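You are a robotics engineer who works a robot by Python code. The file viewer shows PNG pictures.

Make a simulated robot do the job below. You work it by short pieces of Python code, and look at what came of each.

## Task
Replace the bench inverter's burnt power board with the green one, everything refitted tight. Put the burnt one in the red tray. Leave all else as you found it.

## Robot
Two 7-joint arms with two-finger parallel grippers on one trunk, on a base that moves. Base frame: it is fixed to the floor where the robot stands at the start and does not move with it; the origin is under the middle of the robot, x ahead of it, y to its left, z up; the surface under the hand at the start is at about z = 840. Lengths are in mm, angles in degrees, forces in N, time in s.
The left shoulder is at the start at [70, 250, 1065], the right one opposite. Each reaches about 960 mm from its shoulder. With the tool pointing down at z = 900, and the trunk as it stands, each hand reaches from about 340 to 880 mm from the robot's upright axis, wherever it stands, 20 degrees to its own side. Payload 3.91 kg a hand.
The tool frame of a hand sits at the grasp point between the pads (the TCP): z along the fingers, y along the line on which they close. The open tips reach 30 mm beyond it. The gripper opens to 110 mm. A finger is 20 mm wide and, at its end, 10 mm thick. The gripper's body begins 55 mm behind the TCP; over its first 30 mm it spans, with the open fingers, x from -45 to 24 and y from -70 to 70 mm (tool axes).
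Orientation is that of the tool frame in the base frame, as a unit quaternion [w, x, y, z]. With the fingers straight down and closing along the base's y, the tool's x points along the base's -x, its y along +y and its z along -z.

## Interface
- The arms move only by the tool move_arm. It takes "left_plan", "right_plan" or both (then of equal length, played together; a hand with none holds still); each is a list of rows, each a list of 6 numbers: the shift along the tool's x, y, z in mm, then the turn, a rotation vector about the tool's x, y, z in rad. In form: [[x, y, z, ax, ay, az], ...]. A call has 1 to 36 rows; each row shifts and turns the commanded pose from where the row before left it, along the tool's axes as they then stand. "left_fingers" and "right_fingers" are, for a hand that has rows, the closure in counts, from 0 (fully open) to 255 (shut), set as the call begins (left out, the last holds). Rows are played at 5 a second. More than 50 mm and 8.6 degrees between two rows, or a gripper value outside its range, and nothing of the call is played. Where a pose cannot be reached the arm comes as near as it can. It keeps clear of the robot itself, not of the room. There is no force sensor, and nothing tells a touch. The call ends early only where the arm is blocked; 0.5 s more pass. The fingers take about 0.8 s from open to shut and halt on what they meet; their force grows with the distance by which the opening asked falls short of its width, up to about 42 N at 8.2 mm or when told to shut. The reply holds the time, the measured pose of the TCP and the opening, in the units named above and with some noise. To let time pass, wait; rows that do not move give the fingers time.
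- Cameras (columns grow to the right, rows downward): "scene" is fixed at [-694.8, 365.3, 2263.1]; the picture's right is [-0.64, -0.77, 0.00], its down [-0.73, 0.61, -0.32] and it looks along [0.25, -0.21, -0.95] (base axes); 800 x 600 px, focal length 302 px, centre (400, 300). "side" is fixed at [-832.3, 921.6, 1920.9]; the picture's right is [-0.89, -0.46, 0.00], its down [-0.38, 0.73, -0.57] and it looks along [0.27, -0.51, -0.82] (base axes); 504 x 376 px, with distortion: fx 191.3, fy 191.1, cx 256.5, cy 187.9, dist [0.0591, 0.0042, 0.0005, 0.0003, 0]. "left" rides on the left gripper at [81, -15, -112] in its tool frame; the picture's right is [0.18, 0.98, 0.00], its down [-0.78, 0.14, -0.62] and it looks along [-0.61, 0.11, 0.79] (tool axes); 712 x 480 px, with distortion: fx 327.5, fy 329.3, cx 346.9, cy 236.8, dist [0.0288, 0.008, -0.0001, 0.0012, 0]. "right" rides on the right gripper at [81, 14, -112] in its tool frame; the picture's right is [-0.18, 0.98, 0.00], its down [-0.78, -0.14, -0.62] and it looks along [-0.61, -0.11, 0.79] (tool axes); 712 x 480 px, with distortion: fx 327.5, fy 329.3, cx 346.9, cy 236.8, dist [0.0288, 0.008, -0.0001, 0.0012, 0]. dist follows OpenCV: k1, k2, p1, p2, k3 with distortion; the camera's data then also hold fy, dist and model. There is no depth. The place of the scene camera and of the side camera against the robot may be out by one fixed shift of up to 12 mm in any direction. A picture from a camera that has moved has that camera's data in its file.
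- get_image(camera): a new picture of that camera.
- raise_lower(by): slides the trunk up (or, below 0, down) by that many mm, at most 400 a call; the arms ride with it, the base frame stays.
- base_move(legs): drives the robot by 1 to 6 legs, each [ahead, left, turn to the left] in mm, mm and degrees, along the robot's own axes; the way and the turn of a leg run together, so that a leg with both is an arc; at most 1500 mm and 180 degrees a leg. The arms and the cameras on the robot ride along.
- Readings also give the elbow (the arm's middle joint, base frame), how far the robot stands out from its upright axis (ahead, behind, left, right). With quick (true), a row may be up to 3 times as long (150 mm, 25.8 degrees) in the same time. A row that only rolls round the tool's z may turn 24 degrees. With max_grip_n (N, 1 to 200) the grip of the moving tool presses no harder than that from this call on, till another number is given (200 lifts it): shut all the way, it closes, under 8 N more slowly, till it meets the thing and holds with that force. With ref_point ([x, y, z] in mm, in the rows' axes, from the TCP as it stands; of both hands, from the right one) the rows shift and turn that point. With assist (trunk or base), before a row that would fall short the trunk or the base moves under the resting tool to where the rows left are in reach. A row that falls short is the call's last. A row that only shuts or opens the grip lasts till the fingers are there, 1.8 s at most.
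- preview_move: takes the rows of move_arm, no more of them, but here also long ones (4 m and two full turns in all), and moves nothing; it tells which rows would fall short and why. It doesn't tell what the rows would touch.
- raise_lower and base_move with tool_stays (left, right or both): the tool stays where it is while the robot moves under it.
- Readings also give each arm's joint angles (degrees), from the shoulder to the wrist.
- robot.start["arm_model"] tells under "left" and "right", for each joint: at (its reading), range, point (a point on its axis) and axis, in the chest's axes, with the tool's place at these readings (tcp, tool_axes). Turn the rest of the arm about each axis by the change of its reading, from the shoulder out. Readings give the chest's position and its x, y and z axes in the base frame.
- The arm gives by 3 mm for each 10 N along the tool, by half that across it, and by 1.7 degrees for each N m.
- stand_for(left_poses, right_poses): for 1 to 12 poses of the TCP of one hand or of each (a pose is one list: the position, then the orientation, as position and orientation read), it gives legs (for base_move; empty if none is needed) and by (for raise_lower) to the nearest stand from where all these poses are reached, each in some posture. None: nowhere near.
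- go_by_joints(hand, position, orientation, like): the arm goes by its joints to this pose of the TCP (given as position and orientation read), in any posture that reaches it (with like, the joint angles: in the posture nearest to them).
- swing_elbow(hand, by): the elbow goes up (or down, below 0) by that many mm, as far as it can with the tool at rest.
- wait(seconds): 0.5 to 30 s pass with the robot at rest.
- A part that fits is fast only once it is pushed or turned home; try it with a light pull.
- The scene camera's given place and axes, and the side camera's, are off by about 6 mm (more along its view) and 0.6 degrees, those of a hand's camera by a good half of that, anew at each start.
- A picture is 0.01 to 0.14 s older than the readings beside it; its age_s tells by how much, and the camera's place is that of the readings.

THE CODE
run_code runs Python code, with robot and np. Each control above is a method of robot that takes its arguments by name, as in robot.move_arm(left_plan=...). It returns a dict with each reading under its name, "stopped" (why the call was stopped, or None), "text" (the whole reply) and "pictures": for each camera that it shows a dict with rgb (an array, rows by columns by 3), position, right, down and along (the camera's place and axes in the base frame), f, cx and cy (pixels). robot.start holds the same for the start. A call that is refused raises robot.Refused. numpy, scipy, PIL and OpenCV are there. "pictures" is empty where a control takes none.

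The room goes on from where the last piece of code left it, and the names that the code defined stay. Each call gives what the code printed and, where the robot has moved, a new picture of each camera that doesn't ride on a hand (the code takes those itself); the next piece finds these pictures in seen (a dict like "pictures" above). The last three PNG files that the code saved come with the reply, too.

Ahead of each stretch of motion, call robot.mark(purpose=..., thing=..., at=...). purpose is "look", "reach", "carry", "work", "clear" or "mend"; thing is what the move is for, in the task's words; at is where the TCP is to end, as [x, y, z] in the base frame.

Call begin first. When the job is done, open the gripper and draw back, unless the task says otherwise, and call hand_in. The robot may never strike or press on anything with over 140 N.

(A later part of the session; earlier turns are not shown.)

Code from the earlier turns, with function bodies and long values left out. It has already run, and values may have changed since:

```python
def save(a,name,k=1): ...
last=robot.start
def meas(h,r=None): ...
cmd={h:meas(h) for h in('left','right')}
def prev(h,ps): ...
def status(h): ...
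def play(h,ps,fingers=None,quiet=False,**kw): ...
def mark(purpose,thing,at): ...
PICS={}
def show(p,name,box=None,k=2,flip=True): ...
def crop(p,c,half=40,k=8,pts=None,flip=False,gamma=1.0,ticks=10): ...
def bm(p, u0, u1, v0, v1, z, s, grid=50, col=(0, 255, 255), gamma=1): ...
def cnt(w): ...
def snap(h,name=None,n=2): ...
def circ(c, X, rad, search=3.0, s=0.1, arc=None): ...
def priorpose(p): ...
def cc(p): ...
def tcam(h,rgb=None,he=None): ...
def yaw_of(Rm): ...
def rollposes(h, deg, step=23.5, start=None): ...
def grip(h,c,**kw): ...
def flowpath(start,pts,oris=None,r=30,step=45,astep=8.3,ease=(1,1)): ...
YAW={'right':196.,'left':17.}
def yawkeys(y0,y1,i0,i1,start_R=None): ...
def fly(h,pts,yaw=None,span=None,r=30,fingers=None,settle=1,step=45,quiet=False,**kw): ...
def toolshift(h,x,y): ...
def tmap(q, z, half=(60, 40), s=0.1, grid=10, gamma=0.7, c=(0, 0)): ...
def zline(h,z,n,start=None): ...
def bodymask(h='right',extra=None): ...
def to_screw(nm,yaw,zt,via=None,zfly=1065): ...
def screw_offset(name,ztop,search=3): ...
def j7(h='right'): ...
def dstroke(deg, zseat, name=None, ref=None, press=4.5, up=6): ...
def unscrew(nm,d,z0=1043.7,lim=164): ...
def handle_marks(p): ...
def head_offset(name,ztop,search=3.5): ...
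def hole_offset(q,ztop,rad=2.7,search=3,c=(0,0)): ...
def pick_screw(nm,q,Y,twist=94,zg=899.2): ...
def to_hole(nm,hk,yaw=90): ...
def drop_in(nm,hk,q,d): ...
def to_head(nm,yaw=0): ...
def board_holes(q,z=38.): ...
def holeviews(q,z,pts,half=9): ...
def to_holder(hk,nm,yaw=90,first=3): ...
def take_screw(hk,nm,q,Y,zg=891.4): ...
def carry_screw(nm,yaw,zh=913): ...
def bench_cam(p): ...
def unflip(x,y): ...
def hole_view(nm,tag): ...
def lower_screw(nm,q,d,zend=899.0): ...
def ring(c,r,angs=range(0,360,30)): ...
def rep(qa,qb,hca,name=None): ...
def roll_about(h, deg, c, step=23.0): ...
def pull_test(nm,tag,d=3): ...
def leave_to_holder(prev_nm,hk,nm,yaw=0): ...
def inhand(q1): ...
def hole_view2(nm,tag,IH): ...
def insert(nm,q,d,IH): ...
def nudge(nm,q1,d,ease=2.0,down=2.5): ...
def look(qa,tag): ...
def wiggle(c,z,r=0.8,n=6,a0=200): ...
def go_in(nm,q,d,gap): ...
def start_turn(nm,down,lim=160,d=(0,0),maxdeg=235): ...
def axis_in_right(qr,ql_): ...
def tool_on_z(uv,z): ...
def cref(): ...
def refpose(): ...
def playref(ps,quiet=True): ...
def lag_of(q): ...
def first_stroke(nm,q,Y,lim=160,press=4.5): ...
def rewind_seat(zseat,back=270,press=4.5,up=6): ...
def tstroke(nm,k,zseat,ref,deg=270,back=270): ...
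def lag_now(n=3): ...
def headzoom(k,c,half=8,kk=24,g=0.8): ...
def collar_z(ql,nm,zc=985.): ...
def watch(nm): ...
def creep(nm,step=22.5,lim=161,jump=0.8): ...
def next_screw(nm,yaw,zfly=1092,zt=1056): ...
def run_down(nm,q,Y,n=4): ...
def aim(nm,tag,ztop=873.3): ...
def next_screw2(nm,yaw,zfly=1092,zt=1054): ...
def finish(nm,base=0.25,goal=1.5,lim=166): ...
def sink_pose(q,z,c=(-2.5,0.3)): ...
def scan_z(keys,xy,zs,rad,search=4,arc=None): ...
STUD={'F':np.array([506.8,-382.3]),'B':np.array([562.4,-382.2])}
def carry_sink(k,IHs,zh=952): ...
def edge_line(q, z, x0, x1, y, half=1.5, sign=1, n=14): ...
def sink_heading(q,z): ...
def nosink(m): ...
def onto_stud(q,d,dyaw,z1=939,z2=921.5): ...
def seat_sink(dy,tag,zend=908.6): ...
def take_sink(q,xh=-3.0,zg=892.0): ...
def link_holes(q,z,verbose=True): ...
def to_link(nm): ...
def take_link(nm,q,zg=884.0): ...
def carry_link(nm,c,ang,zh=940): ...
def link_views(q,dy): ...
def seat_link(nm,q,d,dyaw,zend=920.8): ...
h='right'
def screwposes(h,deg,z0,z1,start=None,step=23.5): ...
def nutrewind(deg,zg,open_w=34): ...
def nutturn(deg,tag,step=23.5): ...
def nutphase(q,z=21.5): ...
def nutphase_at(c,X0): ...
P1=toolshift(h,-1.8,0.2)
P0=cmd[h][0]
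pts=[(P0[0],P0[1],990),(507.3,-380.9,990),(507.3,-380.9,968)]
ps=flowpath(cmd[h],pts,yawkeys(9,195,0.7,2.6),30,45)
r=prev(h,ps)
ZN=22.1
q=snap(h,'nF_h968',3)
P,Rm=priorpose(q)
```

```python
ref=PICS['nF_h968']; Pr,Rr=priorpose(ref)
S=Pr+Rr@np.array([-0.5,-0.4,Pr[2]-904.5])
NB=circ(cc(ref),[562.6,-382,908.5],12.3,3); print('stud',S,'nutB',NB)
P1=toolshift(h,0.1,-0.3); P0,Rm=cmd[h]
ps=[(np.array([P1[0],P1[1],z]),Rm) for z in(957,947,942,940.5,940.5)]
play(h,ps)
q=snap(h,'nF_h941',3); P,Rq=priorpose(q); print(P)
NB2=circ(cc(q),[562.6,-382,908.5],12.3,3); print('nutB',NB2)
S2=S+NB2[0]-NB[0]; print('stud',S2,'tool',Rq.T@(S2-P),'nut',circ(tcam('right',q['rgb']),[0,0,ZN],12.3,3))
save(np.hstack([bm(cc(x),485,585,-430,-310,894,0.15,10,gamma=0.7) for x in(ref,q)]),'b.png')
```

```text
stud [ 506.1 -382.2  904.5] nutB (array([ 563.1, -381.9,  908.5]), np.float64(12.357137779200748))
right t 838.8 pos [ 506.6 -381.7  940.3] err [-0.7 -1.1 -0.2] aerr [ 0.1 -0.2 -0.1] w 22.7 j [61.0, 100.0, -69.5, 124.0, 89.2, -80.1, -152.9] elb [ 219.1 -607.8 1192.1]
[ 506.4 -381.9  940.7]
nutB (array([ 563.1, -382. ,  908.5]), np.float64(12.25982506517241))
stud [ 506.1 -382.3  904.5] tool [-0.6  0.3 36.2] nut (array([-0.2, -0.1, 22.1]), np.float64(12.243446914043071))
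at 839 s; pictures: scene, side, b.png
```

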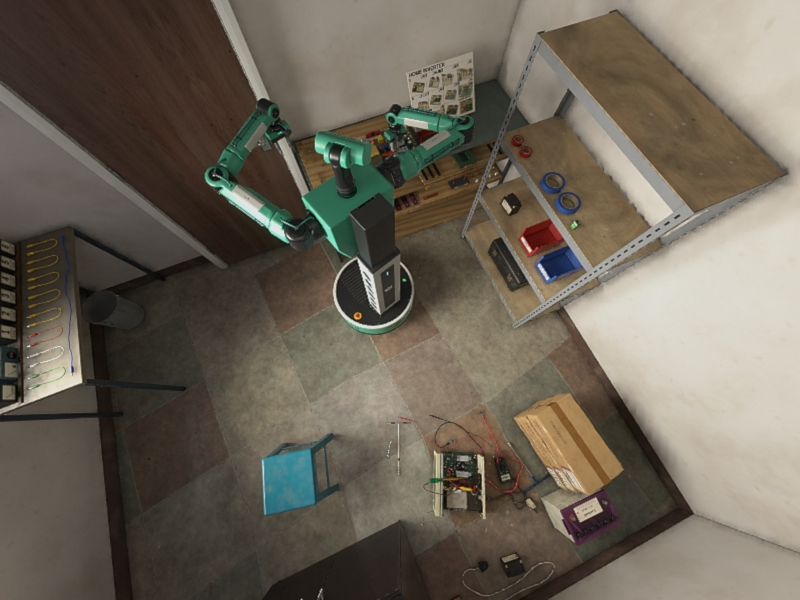

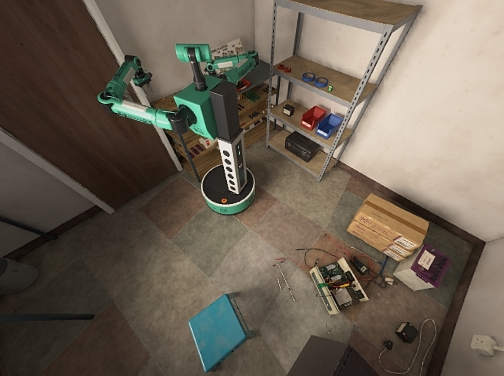

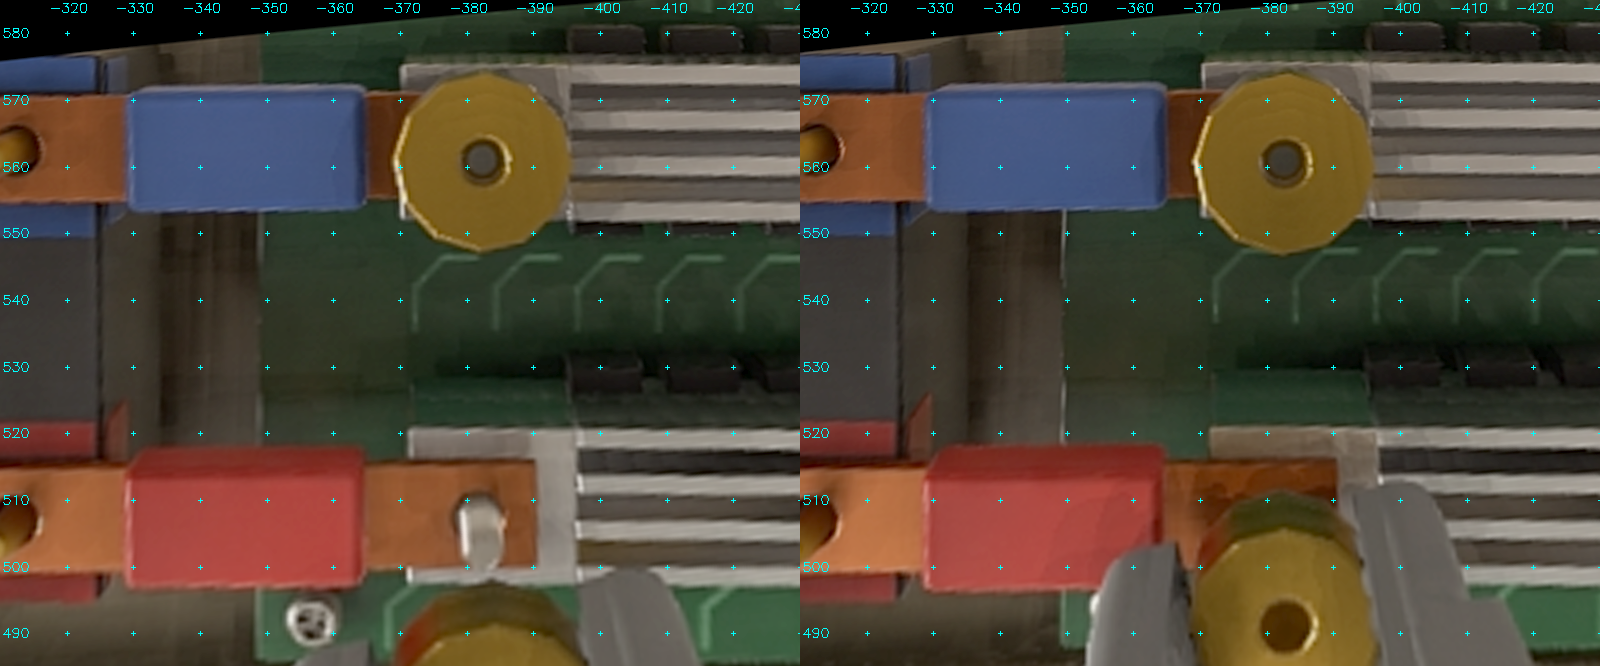

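```python
P0,Rm=cmd[h]; P1=P0+[0.2,-0.3,0]
ps=[(np.array([P1[0],P1[1],z]),Rm) for z in(938.5,936.5,934.5,933,933)]
play(h,ps)
q=snap(h,'nF_on',3); P,Rq=priorpose(q); print(P,lag_of(q))
print(circ(tcam('right',q['rgb']),[0,0,ZN],12.3,3))
save(np.hstack([crop(x,(341,200),(45,40),8,gamma=0.7)[::-1,::-1] for x in(PICS['nF_h941'],q)]),'a.png')
```

```text
right t 840.0 pos [ 506.1 -381.6  933.4] err [-1.4 -0.7  0.4] aerr [-0.  -0.4 -0.2] w 22.4 j [60.4, 99.8, -70.1, 123.8, 88.5, -79.2, -152.6] elb [ 220.7 -609.4 1193.1]
[ 506.3 -382.2  933.8] -0.2561706876035714
(array([ 0.2, -0. , 22.1]), np.float64(12.232581009940013))
at 840 s; pictures: scene, side, a.png
```

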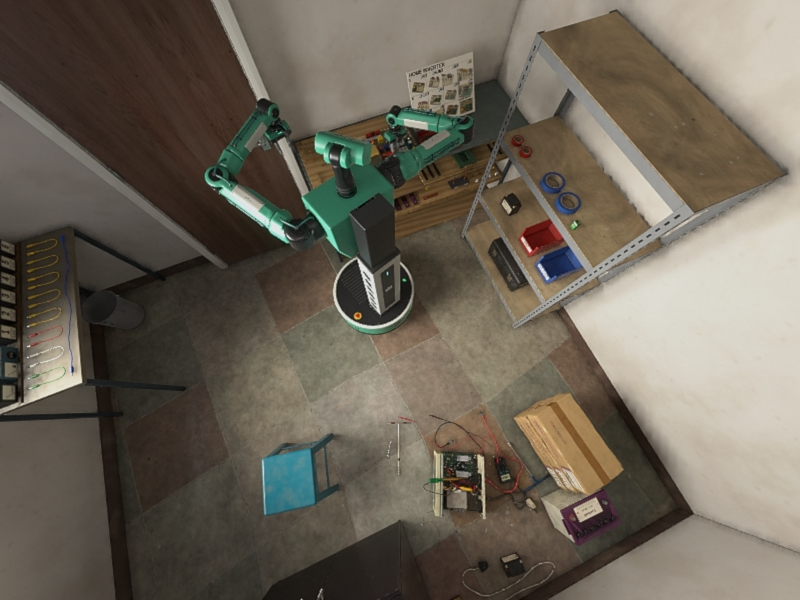

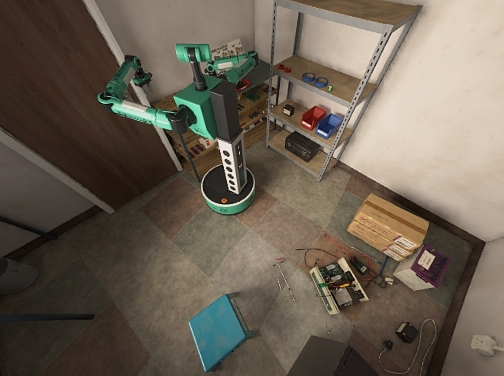

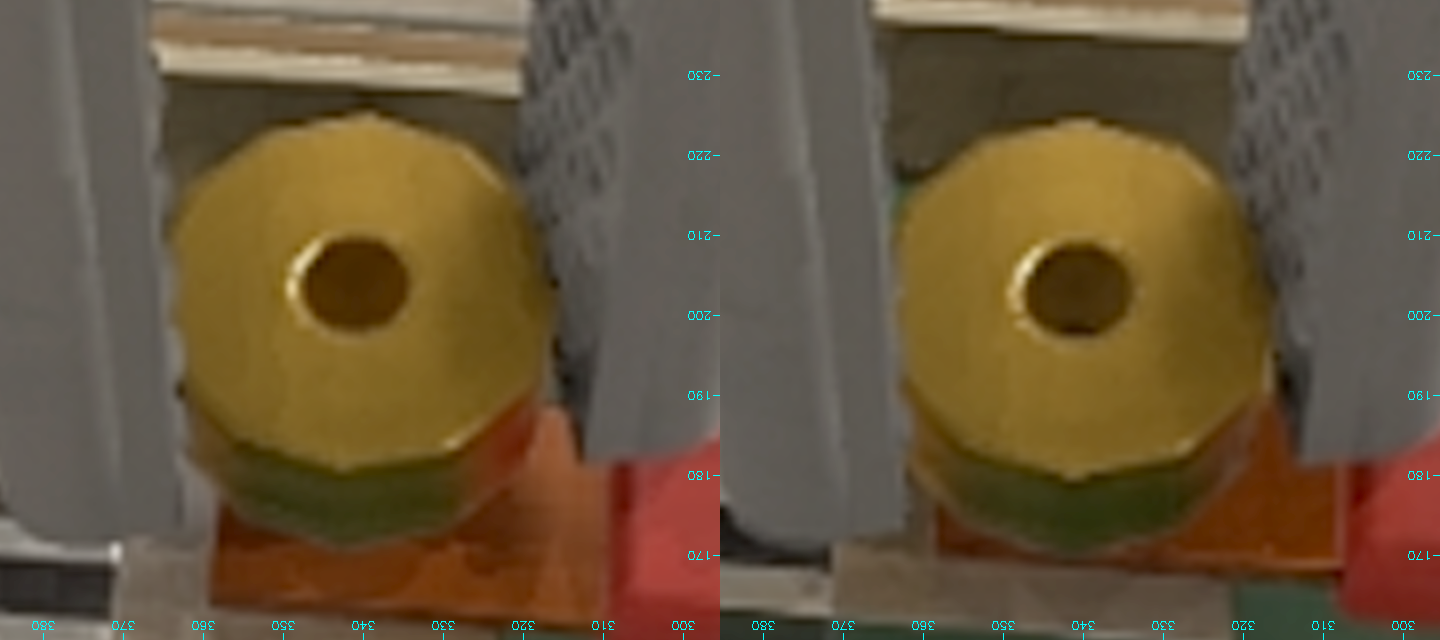

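```python
mark('work','brass thumb nut (front)',(506.8,-382.2,931))
P0,Rm=cmd[h]
ps=[(np.array([P0[0],P0[1],932.0]),Rm)]
ps+=rollposes(h,-315,start=ps[0]); ps+=[ps[-1]]
play(h,ps); YAW[h]-=315
up,im=pull_test('F','nFp',4.5); status(h)
print(priorpose(PICS['nFpa'])[0],priorpose(PICS['nFpb'])[0],nutphase(PICS['nFpb']))
save(np.hstack([crop(x,(341,200),(45,40),8,gamma=0.7)[::-1,::-1] for x in(PICS['nFpa'],PICS['nFpb'])]),'a.png')
```

```text
right t 843.5 pos [ 507.9 -382.3  932.9] err [ 0.4 -1.4  0.9] aerr [-0.1 -0.1  0.1] w 22.1 j [59.3, 99.9, -68.8, 123.8, 88.7, -79.3, 162.0] elb [ 216.6 -611.9 1192.4]
pull 4.5 rose 0.04
right t 844.2 pos [ 508.  -382.3  932.9] err [ 0.4 -1.4 -3.6] aerr [0.  0.  0.1] w 22.1 j [59.3, 99.9, -68.8, 124.0, 88.8, -79.4, 162.0] elb [ 217.6 -610.1 1191.4]
[ 507.5 -382.5  932.9] [ 507.5 -382.5  932.9] 8.2
at 844 s; pictures: scene, side, a.png
```

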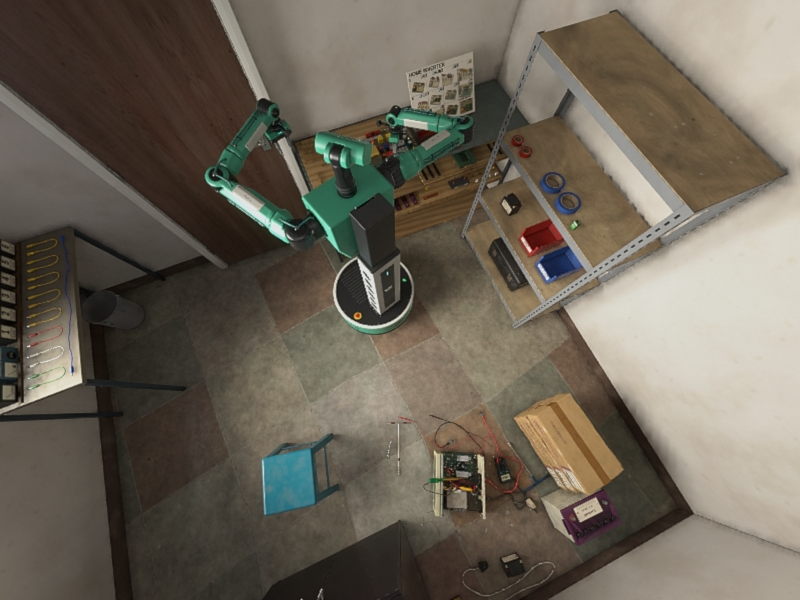

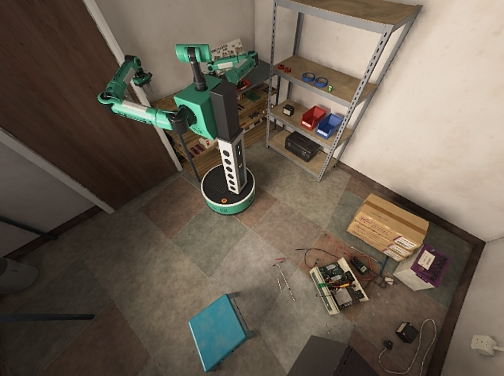

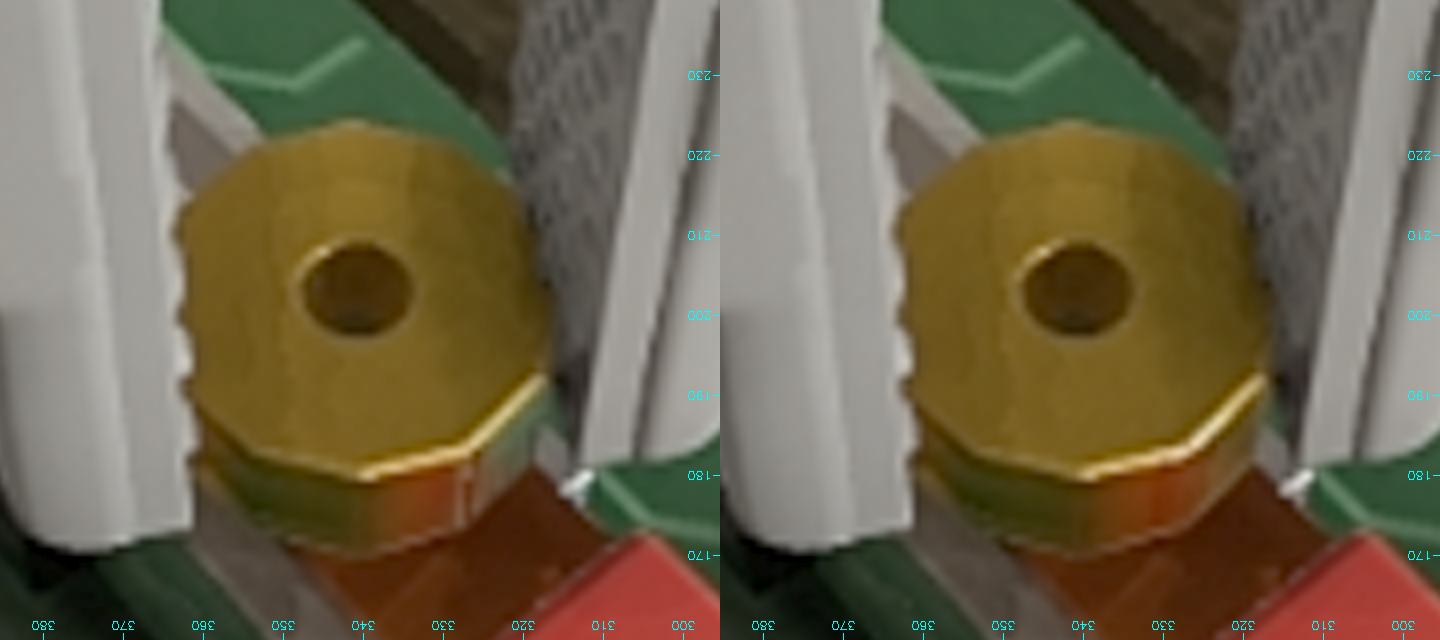

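```python
for i in(2,3,4):
    nutrewind(322,931.4); print('grip w',last['right_gripper_width'],meas(h)[0])
    q=nutturn(322,'nF_s%d'%i); print('   phase',nutphase(q))
    if lag_of(q)>0.6: break
save(np.hstack([crop(x,(341,200),(45,40),8,gamma=0.7)[::-1,::-1] for x in(PICS['nB_s4'],q)]),'a.png')
```

```text
grip w 22.9 [ 506.7 -382.7  931.1]
nF_s2 yaw -120 P [ 507.3 -382.   930.3] lag -0.08 w 22.1 nut [-0.  -0.2] 12.14 j7 162.2
   phase 27.0
grip w 22.6 [ 506.4 -382.6  932.2]
nF_s3 yaw -120 P [ 507.1 -381.7  930.2] lag -0.01 w 22.1 nut [ 0.2 -0.3] 12.34 j7 162.2
   phase 10.3
grip w 23.3 [ 507.5 -381.8  931.8]
nF_s4 yaw -120 P [ 506.4 -381.5  930. ] lag 0.01 w 22.2 nut [1.  0.2] 11.94 j7 162.1
   phase 26.0
at 867 s; pictures: scene, side, a.png
```

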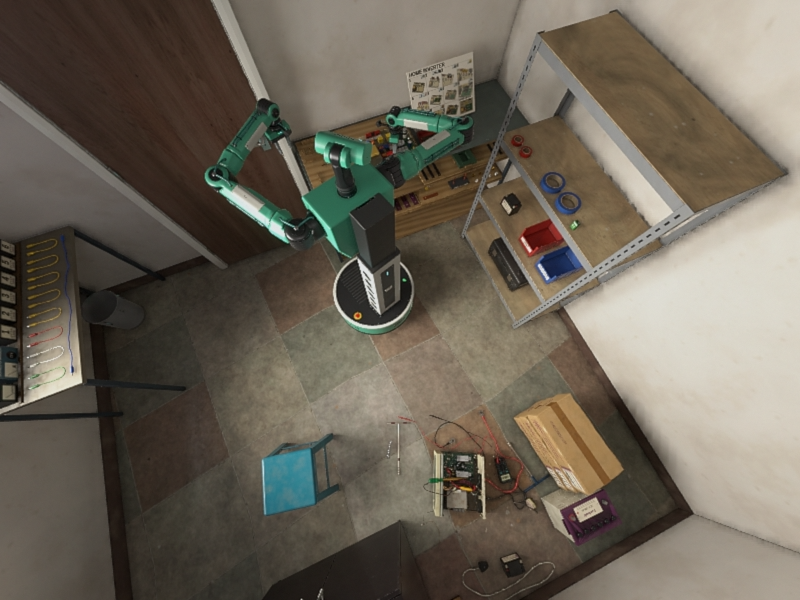

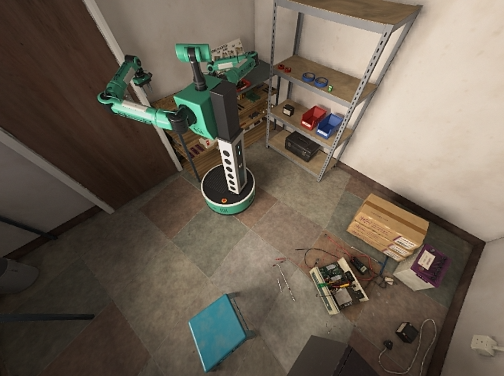

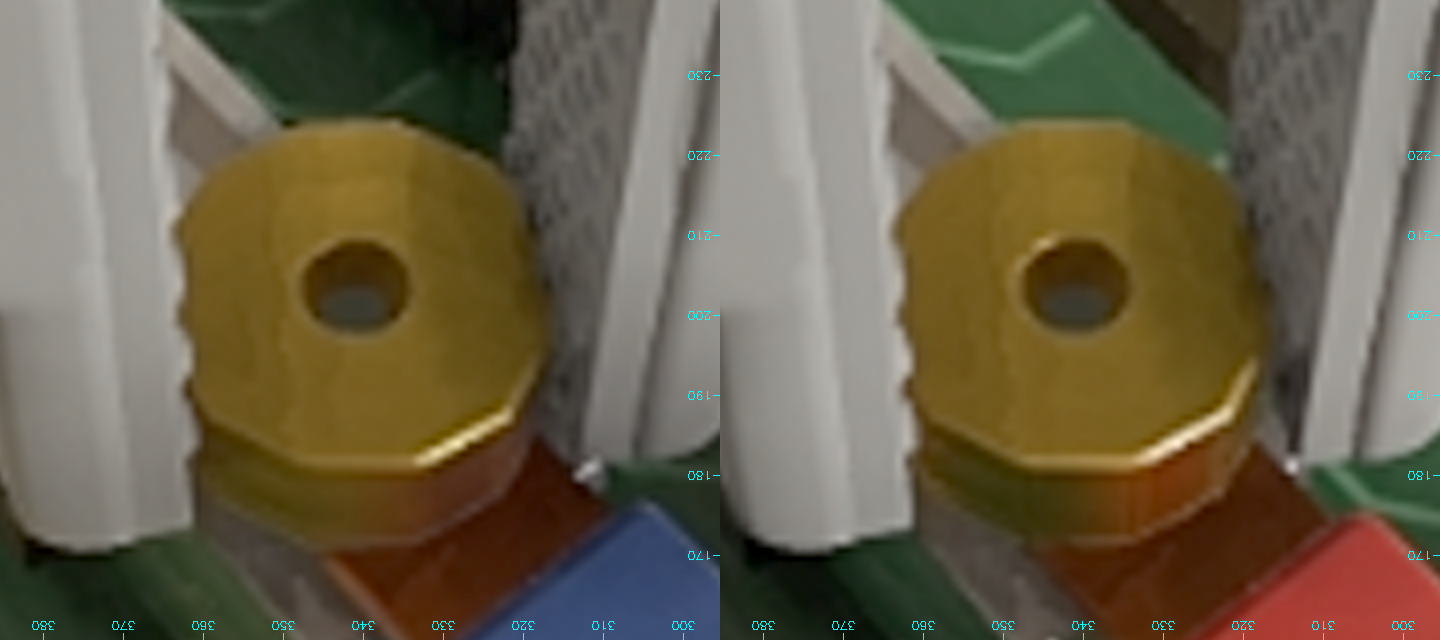

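```python
nutrewind(319,931.2)
q=snap(h,'nF_g5',3); print('grip',q['w'],priorpose(q)[0],'lag',round(lag_of(q),2),'phase',nutphase(q))
ph_prev=None
for i,d in enumerate((235,30,20,20,14)):
    q=nutturn(d,'nF_t%d'%i); ph=nutphase(q); print('   phase',ph)
    if lag_of(q)>1.35 or q['w']>23.0 or (ph_prev is not None and abs((ph-ph_prev+15)%30-15)>5): break
    ph_prev=ph
save(np.hstack([crop(x,(341,200),(45,40),8,gamma=0.7)[::-1,::-1] for x in(PICS['nB_u2'],q)]),'a.png')
```

```text
grip 22.7 [ 505.8 -381.5  930.4] lag 0.27 phase 15.5
nF_t0 yaw -36 P [ 506.9 -381.5  929.9] lag 0.96 w 23.6 nut [0.8 0.4] 12.16 j7 77.3
   phase 26.5
at 874 s; pictures: scene, side, a.png
```

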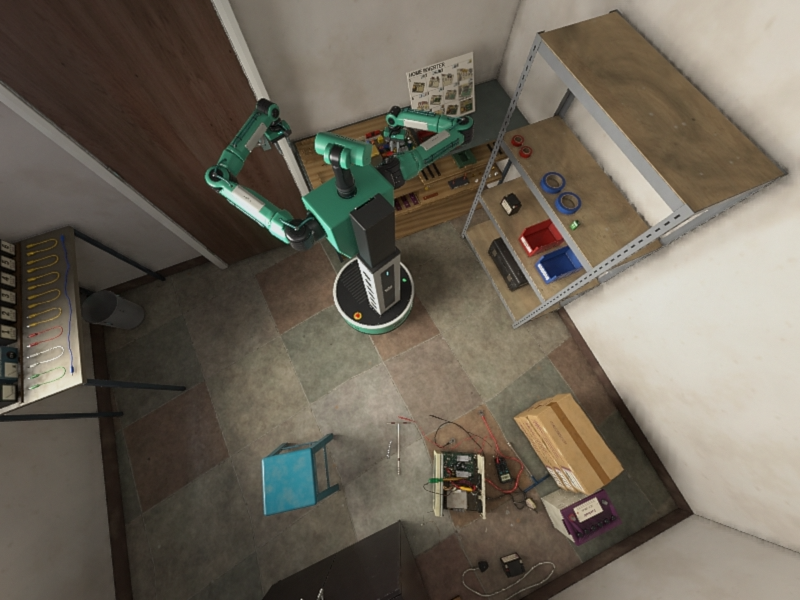

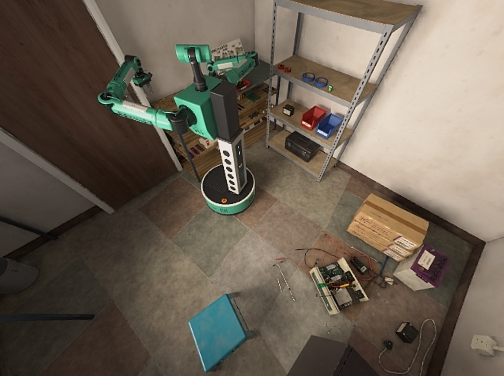

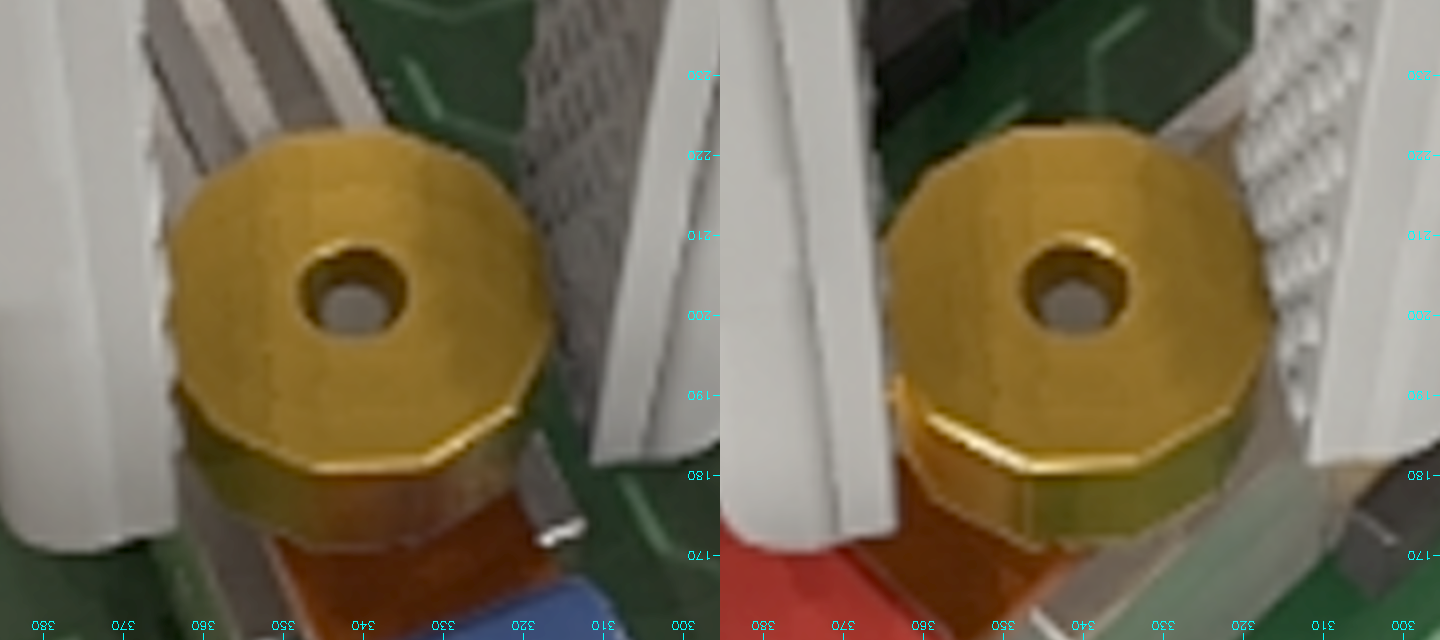

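```python
q=nutturn(24,'nF_t1',step=8); print('   phase',nutphase(q))
save(np.hstack([crop(x,(341,200),(45,40),8,gamma=0.7)[::-1,::-1] for x in(PICS['nF_t0'],q)]),'a.png')
```

```text
nF_t1 yaw -60 P [ 507.5 -382.8  931. ] lag 0.11 w 22.4 nut [1.5 0.3] 12.14 j7 101.9
   phase 29.7
at 875 s; pictures: scene, side, a.png
```

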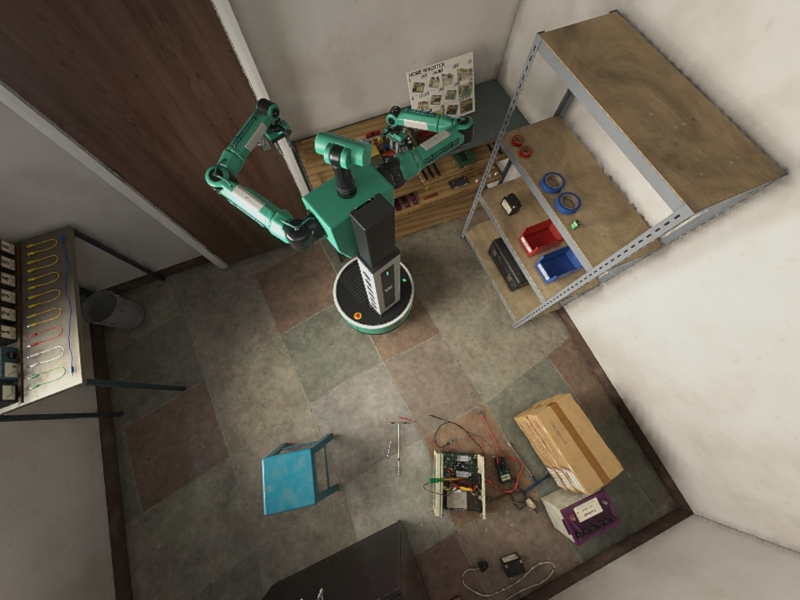

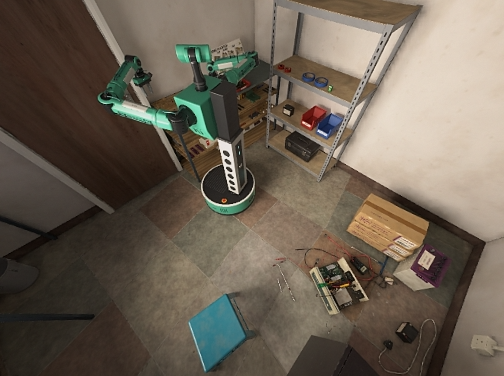

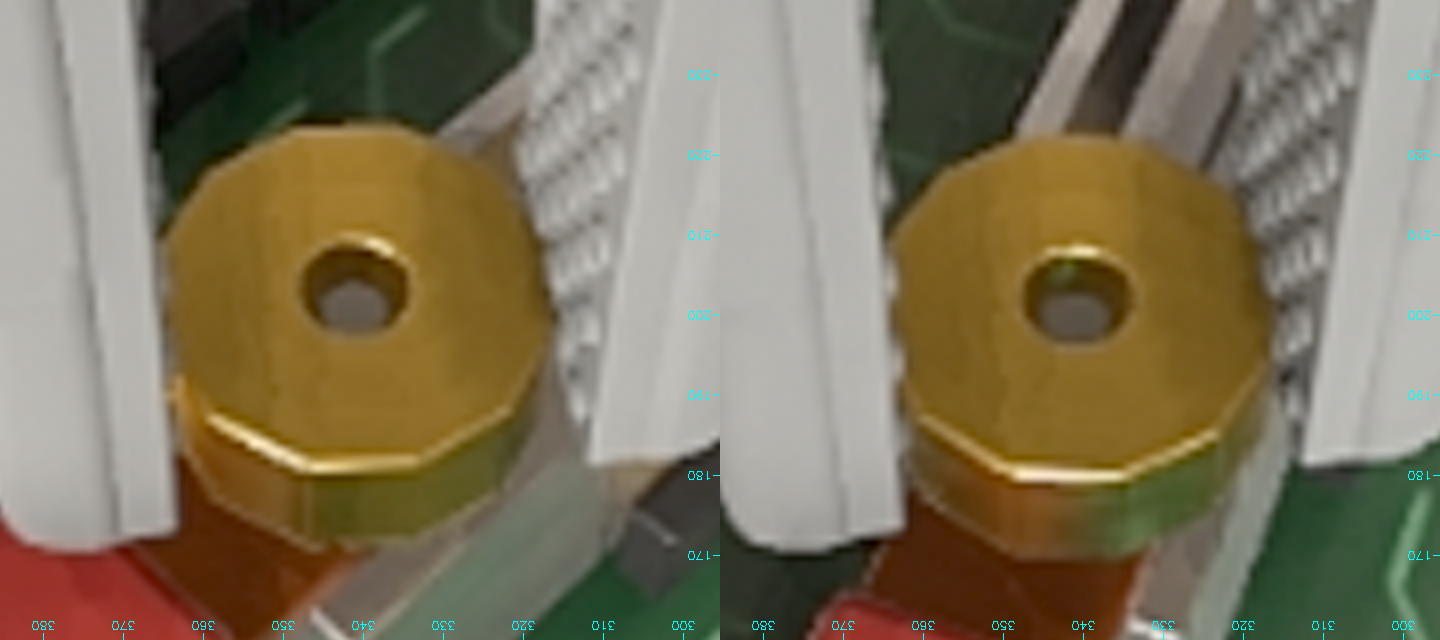

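```python
q=nutturn(12,'nF_t2',step=6); print('   phase',nutphase(q))
save(np.hstack([crop(x,(341,200),(45,40),8,gamma=0.7)[::-1,::-1] for x in(PICS['nF_t1'],q)]),'a.png')
for k in('nF_t0','nF_t1','nF_t2'):
    x=PICS[k]; print(k,'nut angle in the room mod 30:',round((yaw_of(priorpose(x)[1])-nutphase(x))%30,1))
for k in('nB_t3','nB_t4','nB_u0','nB_u1','nB_u2','nB_done'):
    x=PICS[k]; print(k,round((yaw_of(priorpose(x)[1])-nutphase(x,21.5 if k!='nB_done' else priorpose(x)[0][2]-908.5))%30,1))
```

```text
nF_t2 yaw -72 P [ 507.4 -381.4  930.5] lag 1.21 w 22.4 nut [1.1 0.3] 12.26 j7 112.9
   phase 13.3
nF_t0 nut angle in the room mod 30: 28.5
nF_t1 nut angle in the room mod 30: 0.4
nF_t2 nut angle in the room mod 30: 5.9
nB_t3 10.8
nB_t4 25.4
nB_u0 11.9
nB_u1 29.2
nB_u2 27.1
nB_done 26.3
at 876 s; pictures: scene, side, a.png
```

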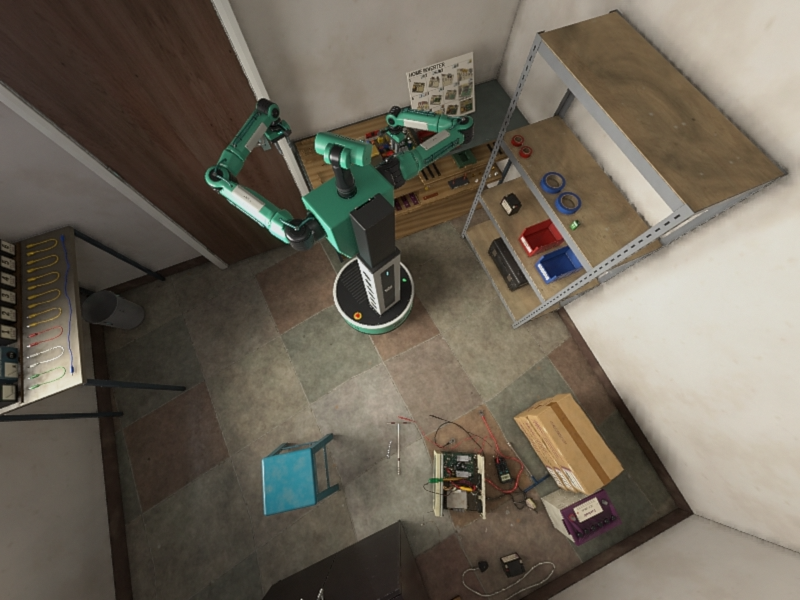

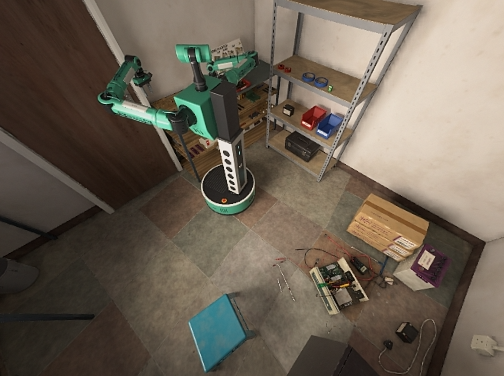

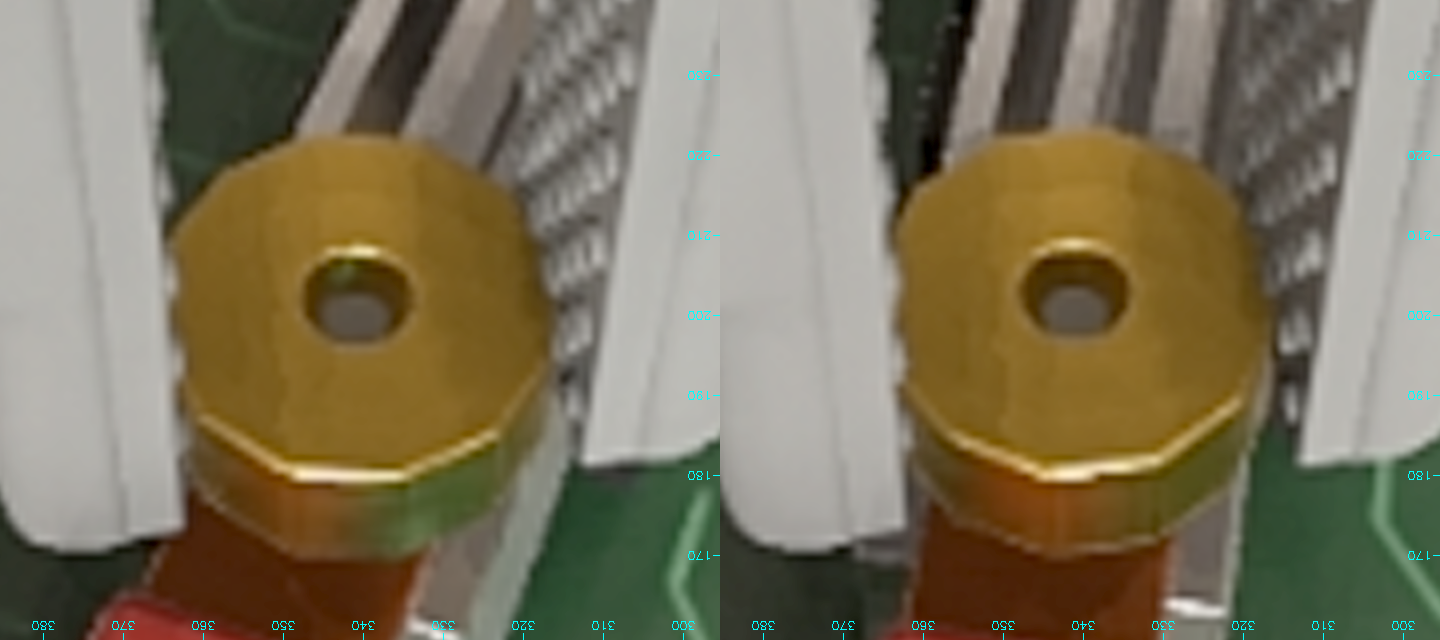

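```python
mark('clear','brass thumb nut (front)',(540,-410,1080))
P0,Rm=cmd[h]
pts=[(P0[0],P0[1],1000),(540,-410,1080)]
ps=[(P0,Rm)]*2+flowpath(cmd[h],pts,yawkeys(YAW[h],0,0.6,2),30,45); ps+=[ps[-1]]
r=prev(h,ps)
if 'every row' in r['text']:
    play(h,ps,fingers=cnt(44)); YAW[h]=0
    q=snap(h,'final',4); show(q,'a.png',k=2)
    ql=snap('left','finalL',3); show(ql,'b.png',k=2)
print([k for k in PICS])
```

```text
every row is in reach
right t 879.3 pos [ 539.1 -411.  1078.6] err [-0.9 -1.  -1.4] aerr [ 0.1 -0.2  0.1] w 43.2 j [69.5, 96.8, -53.6, 114.3, 98.8, -103.1, 36.1] elb [ 229.7 -607.  1182.2]
['sheet', 'inv1', 'R0', 'L0', 'nf0', 'nf1', 'nf2', 'nf3', 'nf4', 'nf5', 'nf6', 'nf7', 'nf8', 'nf9', 'nf_up', 'nf_park', 'nf_down', 'nb0', 'nb1', 'nb_down', 'lb0', 'lb1', 'lb2', 'lb3', 'lr0', 'lr1', 'lr3', 'hb0', 'hb1', 'hb2', 'hb3', 'hf0', 'hf1', 'hf2', 'hf3', 'sd0', 'sd1', 'sd2', 'ho0', 'ho0L', 'ho1', 'ho1L', 'ho2', 's0', 's1', 's2', 's3', 's4', 's5', 's6', 's7d', 's7', 's8d', 's8', 's9d', 's9', 's10d', 's10', 's11d', 's11', 's12', 's13', 'r0', 'BR_hov', 'BR_u0', 'BR_u1', 'BR_u2', 'BR_u3', 'BR_u4', 'BR_u5', 'FR_hov', 'FR_u0', 'FR_u1', 'FR_u2', 'FR_u3', 'FR_u4', 'FL_hov', 'FL_u0', 'FL_u1', 'FL_u2', 'FL_u3', 'FL_u4', 'ho3', 'ho3L', 'ho4L', 'pBL0', 'lw', 'pBL1', 'pBL2', 'h4a', 'h4b', 'h4c', 'pFL0', 'pFL1', 'pFL2', 'H3a', 'H3b', 'H3c', 'pFR0', 'pFR1', 'pFR2', 'pFR3', 'H2a', 'H2b', 'H2c', 'pBR0', 'pBR1', 'pBR2', 'pBR3', 'pBR4', 'pBR5', 'H1a', 'H1b', 'H1c', 'bb0', 'bb1', 'bb2', 'bb3', 'bb4', 'bb5', 'empty', 'gb0', 'gb1', 'gb2', 'gb3', 'gb4', 'gb5', 'gb6', 'H4p0', 'H4p1', 'iBR0', 'iBR1', 'iBR2', 'iBR3', 'iBR4', 'tBRa', 'tBRb', 'H3p0', 'H3p1', 'iFR0', 'iFR1', 'iFRn', 'iFR3', 'iFR4', 'iFR5', 'iFR6', 'iFR7', 'tFRa', 'tFRb', 'H2p0', 'H2p1', 'iFL0', 'iFL1', 'iFL2', 'iFL3', 'iFLs', 'tFLa',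 'tFLb', 'H1p0', 'H1p1', 'iBL0', 'iBL1', 'iBLs', 'tBLa', 'tBLb', 'lw2', 'ho5', 'ho5L', 'ho6', 'ho6L', 'ho7', 'tBL_hov', 'BL_d0', 'BL_d1', 'BL_d2', 'BL_d3', 'BL_c', 'BL_d4', 'L_BL4', 'BL_l4', 'tFR_hov', 'FR_d0', 'FR_d1', 'FR_d2', 'FR_d3', 'FR_d4', 'FR_t', 'tBR_hov', 'BR_d0', 'BR_d1', 'BR_a1', 'BR_d2', 'BR_d3', 'BR_d4', 'FL_a0', 'FL_d0', 'FL_d1', 'FL_d2', 'FL_d3', 'FL_t', 'ho8', 'ho8L', 'ho9L', 'ho10L', 'sd3', 'scr_ok', 'sd4', 'sf0', 'sf1', 'sf2', 'sf3', 'sf4', 'sb0', 'sb1', 'sb2', 'sb3', 'sb4', 'kred0', 'kred1', 'kred2', 'kred3', 'kblue0', 'kblue1', 'kblue2', 'kblue3', 'blue_rel', 'nB_hover', 'nB_pre', 'nB_grip', 'nB_h968', 'nB_h941', 'nB_on', 'nB_s1', 'nBpa', 'nBpb', 'nB_s2', 'nB_s3', 'nB_s4', 'nB_g5', 'nB_t0', 'nB_t1', 'nB_t2', 'nB_t3', 'nB_t4', 'nB_u0', 'nB_u1', 'nB_u2', 'nB_done', 'nF_pre', 'nF_grip', 'nF_h968', 'nF_h941', 'nF_on', 'nFpa', 'nFpb', 'nF_s2', 'nF_s3', 'nF_s4', 'nF_g5', 'nF_t0', 'nF_t1', 'nF_t2', 'final', 'finalL']
at 879 s; pictures: scene, side, a.png, b.png
```

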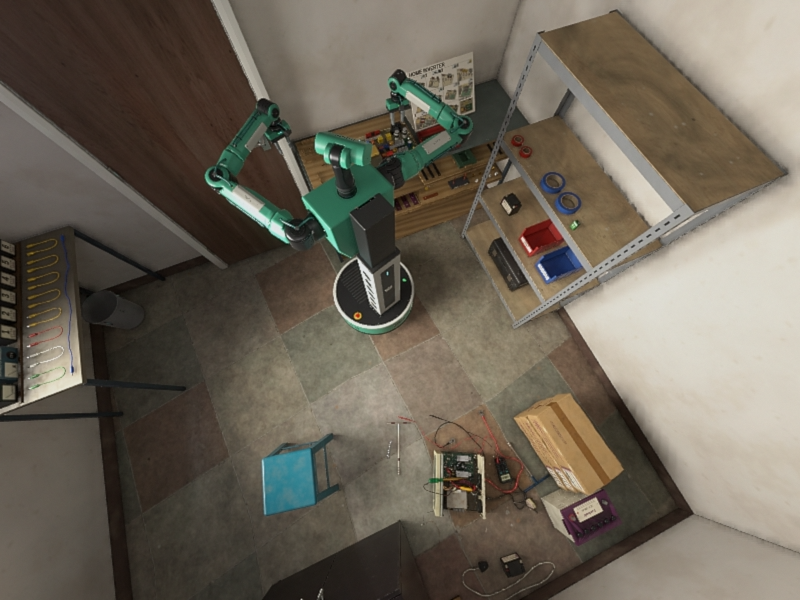

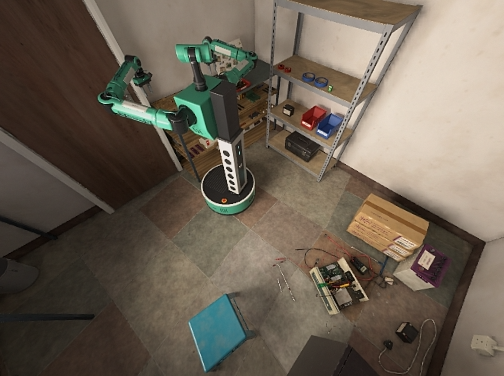

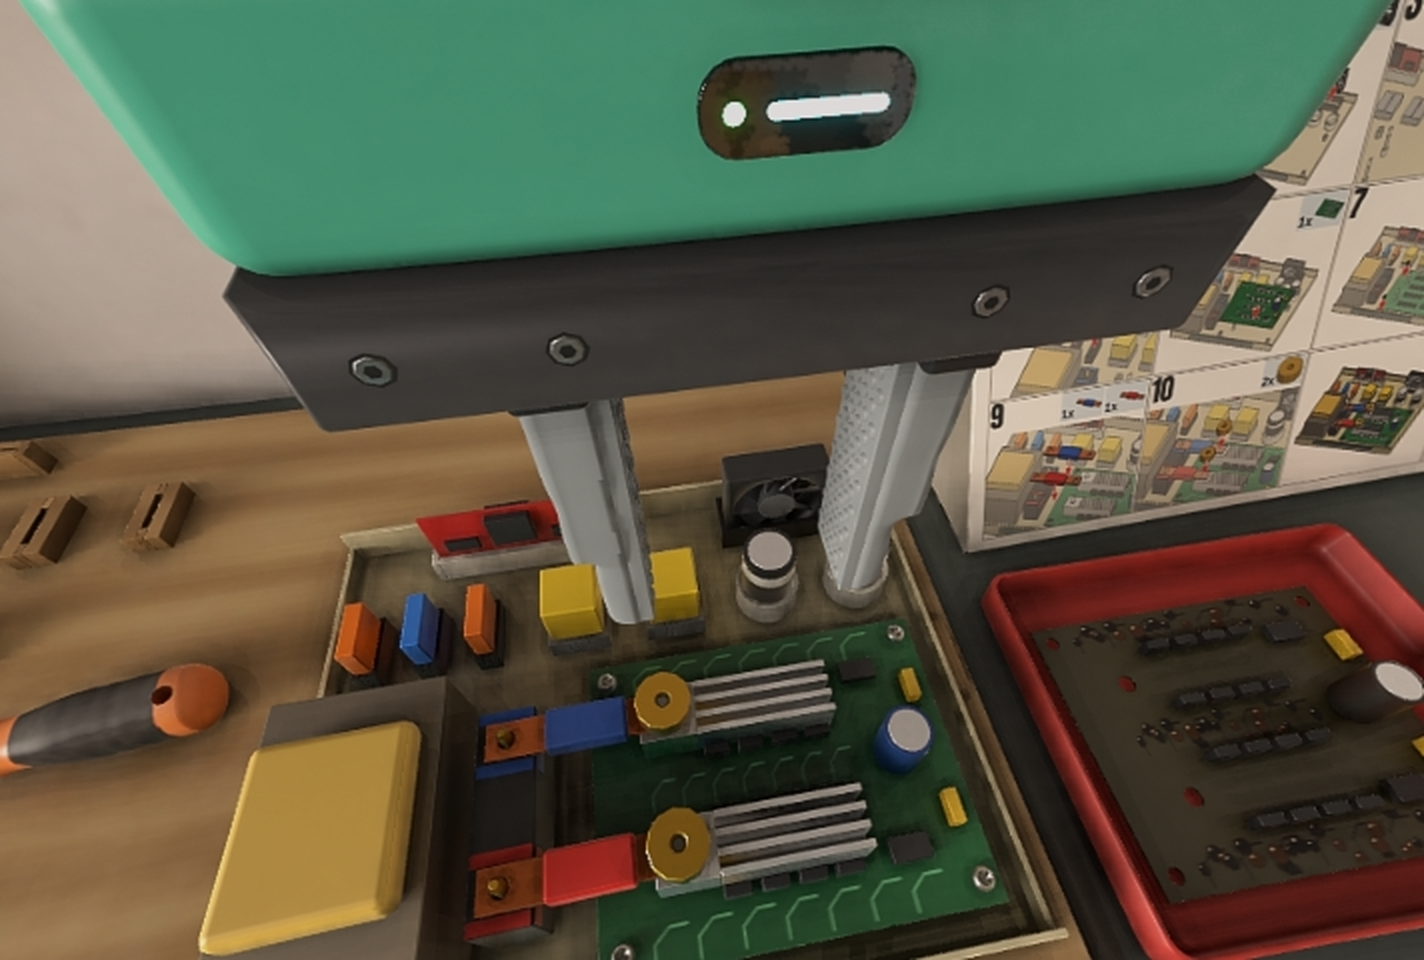

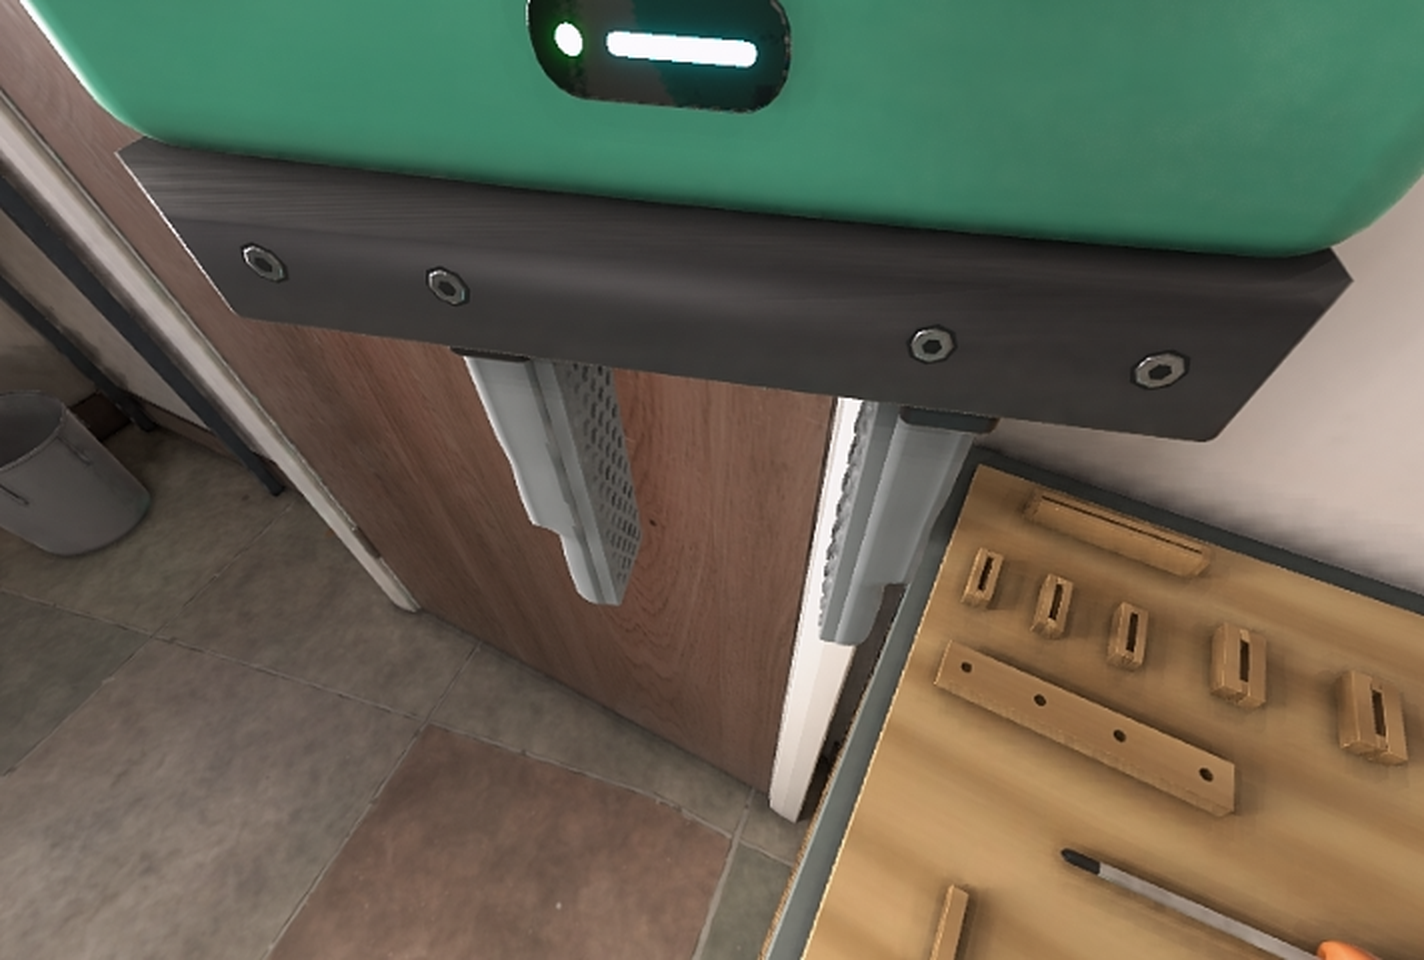

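```python
a=PICS['inv1']; b=PICS['final']
save(np.vstack([bm(cc(x),450,760,-720,-150,885,0.42,50,gamma=0.7) for x in(a,b)]),'a.png')
s0=robot.start['pictures']['scene']['rgb']; s1=seen['scene']['rgb']
save(np.hstack([s0[30:330,270:640],s1[30:330,270:640]]),'b.png',2)
for k,X in(('F',[506.8,-382.3,908.5]),('B',[562.6,-382.2,908.5])):
    print(k,'first',circ(cc(a),X,12.3,4),'now',circ(cc(b),X,12.3,4))
```

```text
F first (array([ 506.9, -382.2,  908.5]), np.float64(12.474759899685068)) now (array([ 507.2, -382.1,  908.5]), np.float64(12.336985785586114))
B first (array([ 562.5, -382.1,  908.5]), np.float64(12.45970116045559)) now (array([ 562.7, -381.8,  908.5]), np.float64(12.40224924008152))
at 879 s; pictures: a.png, b.png
```

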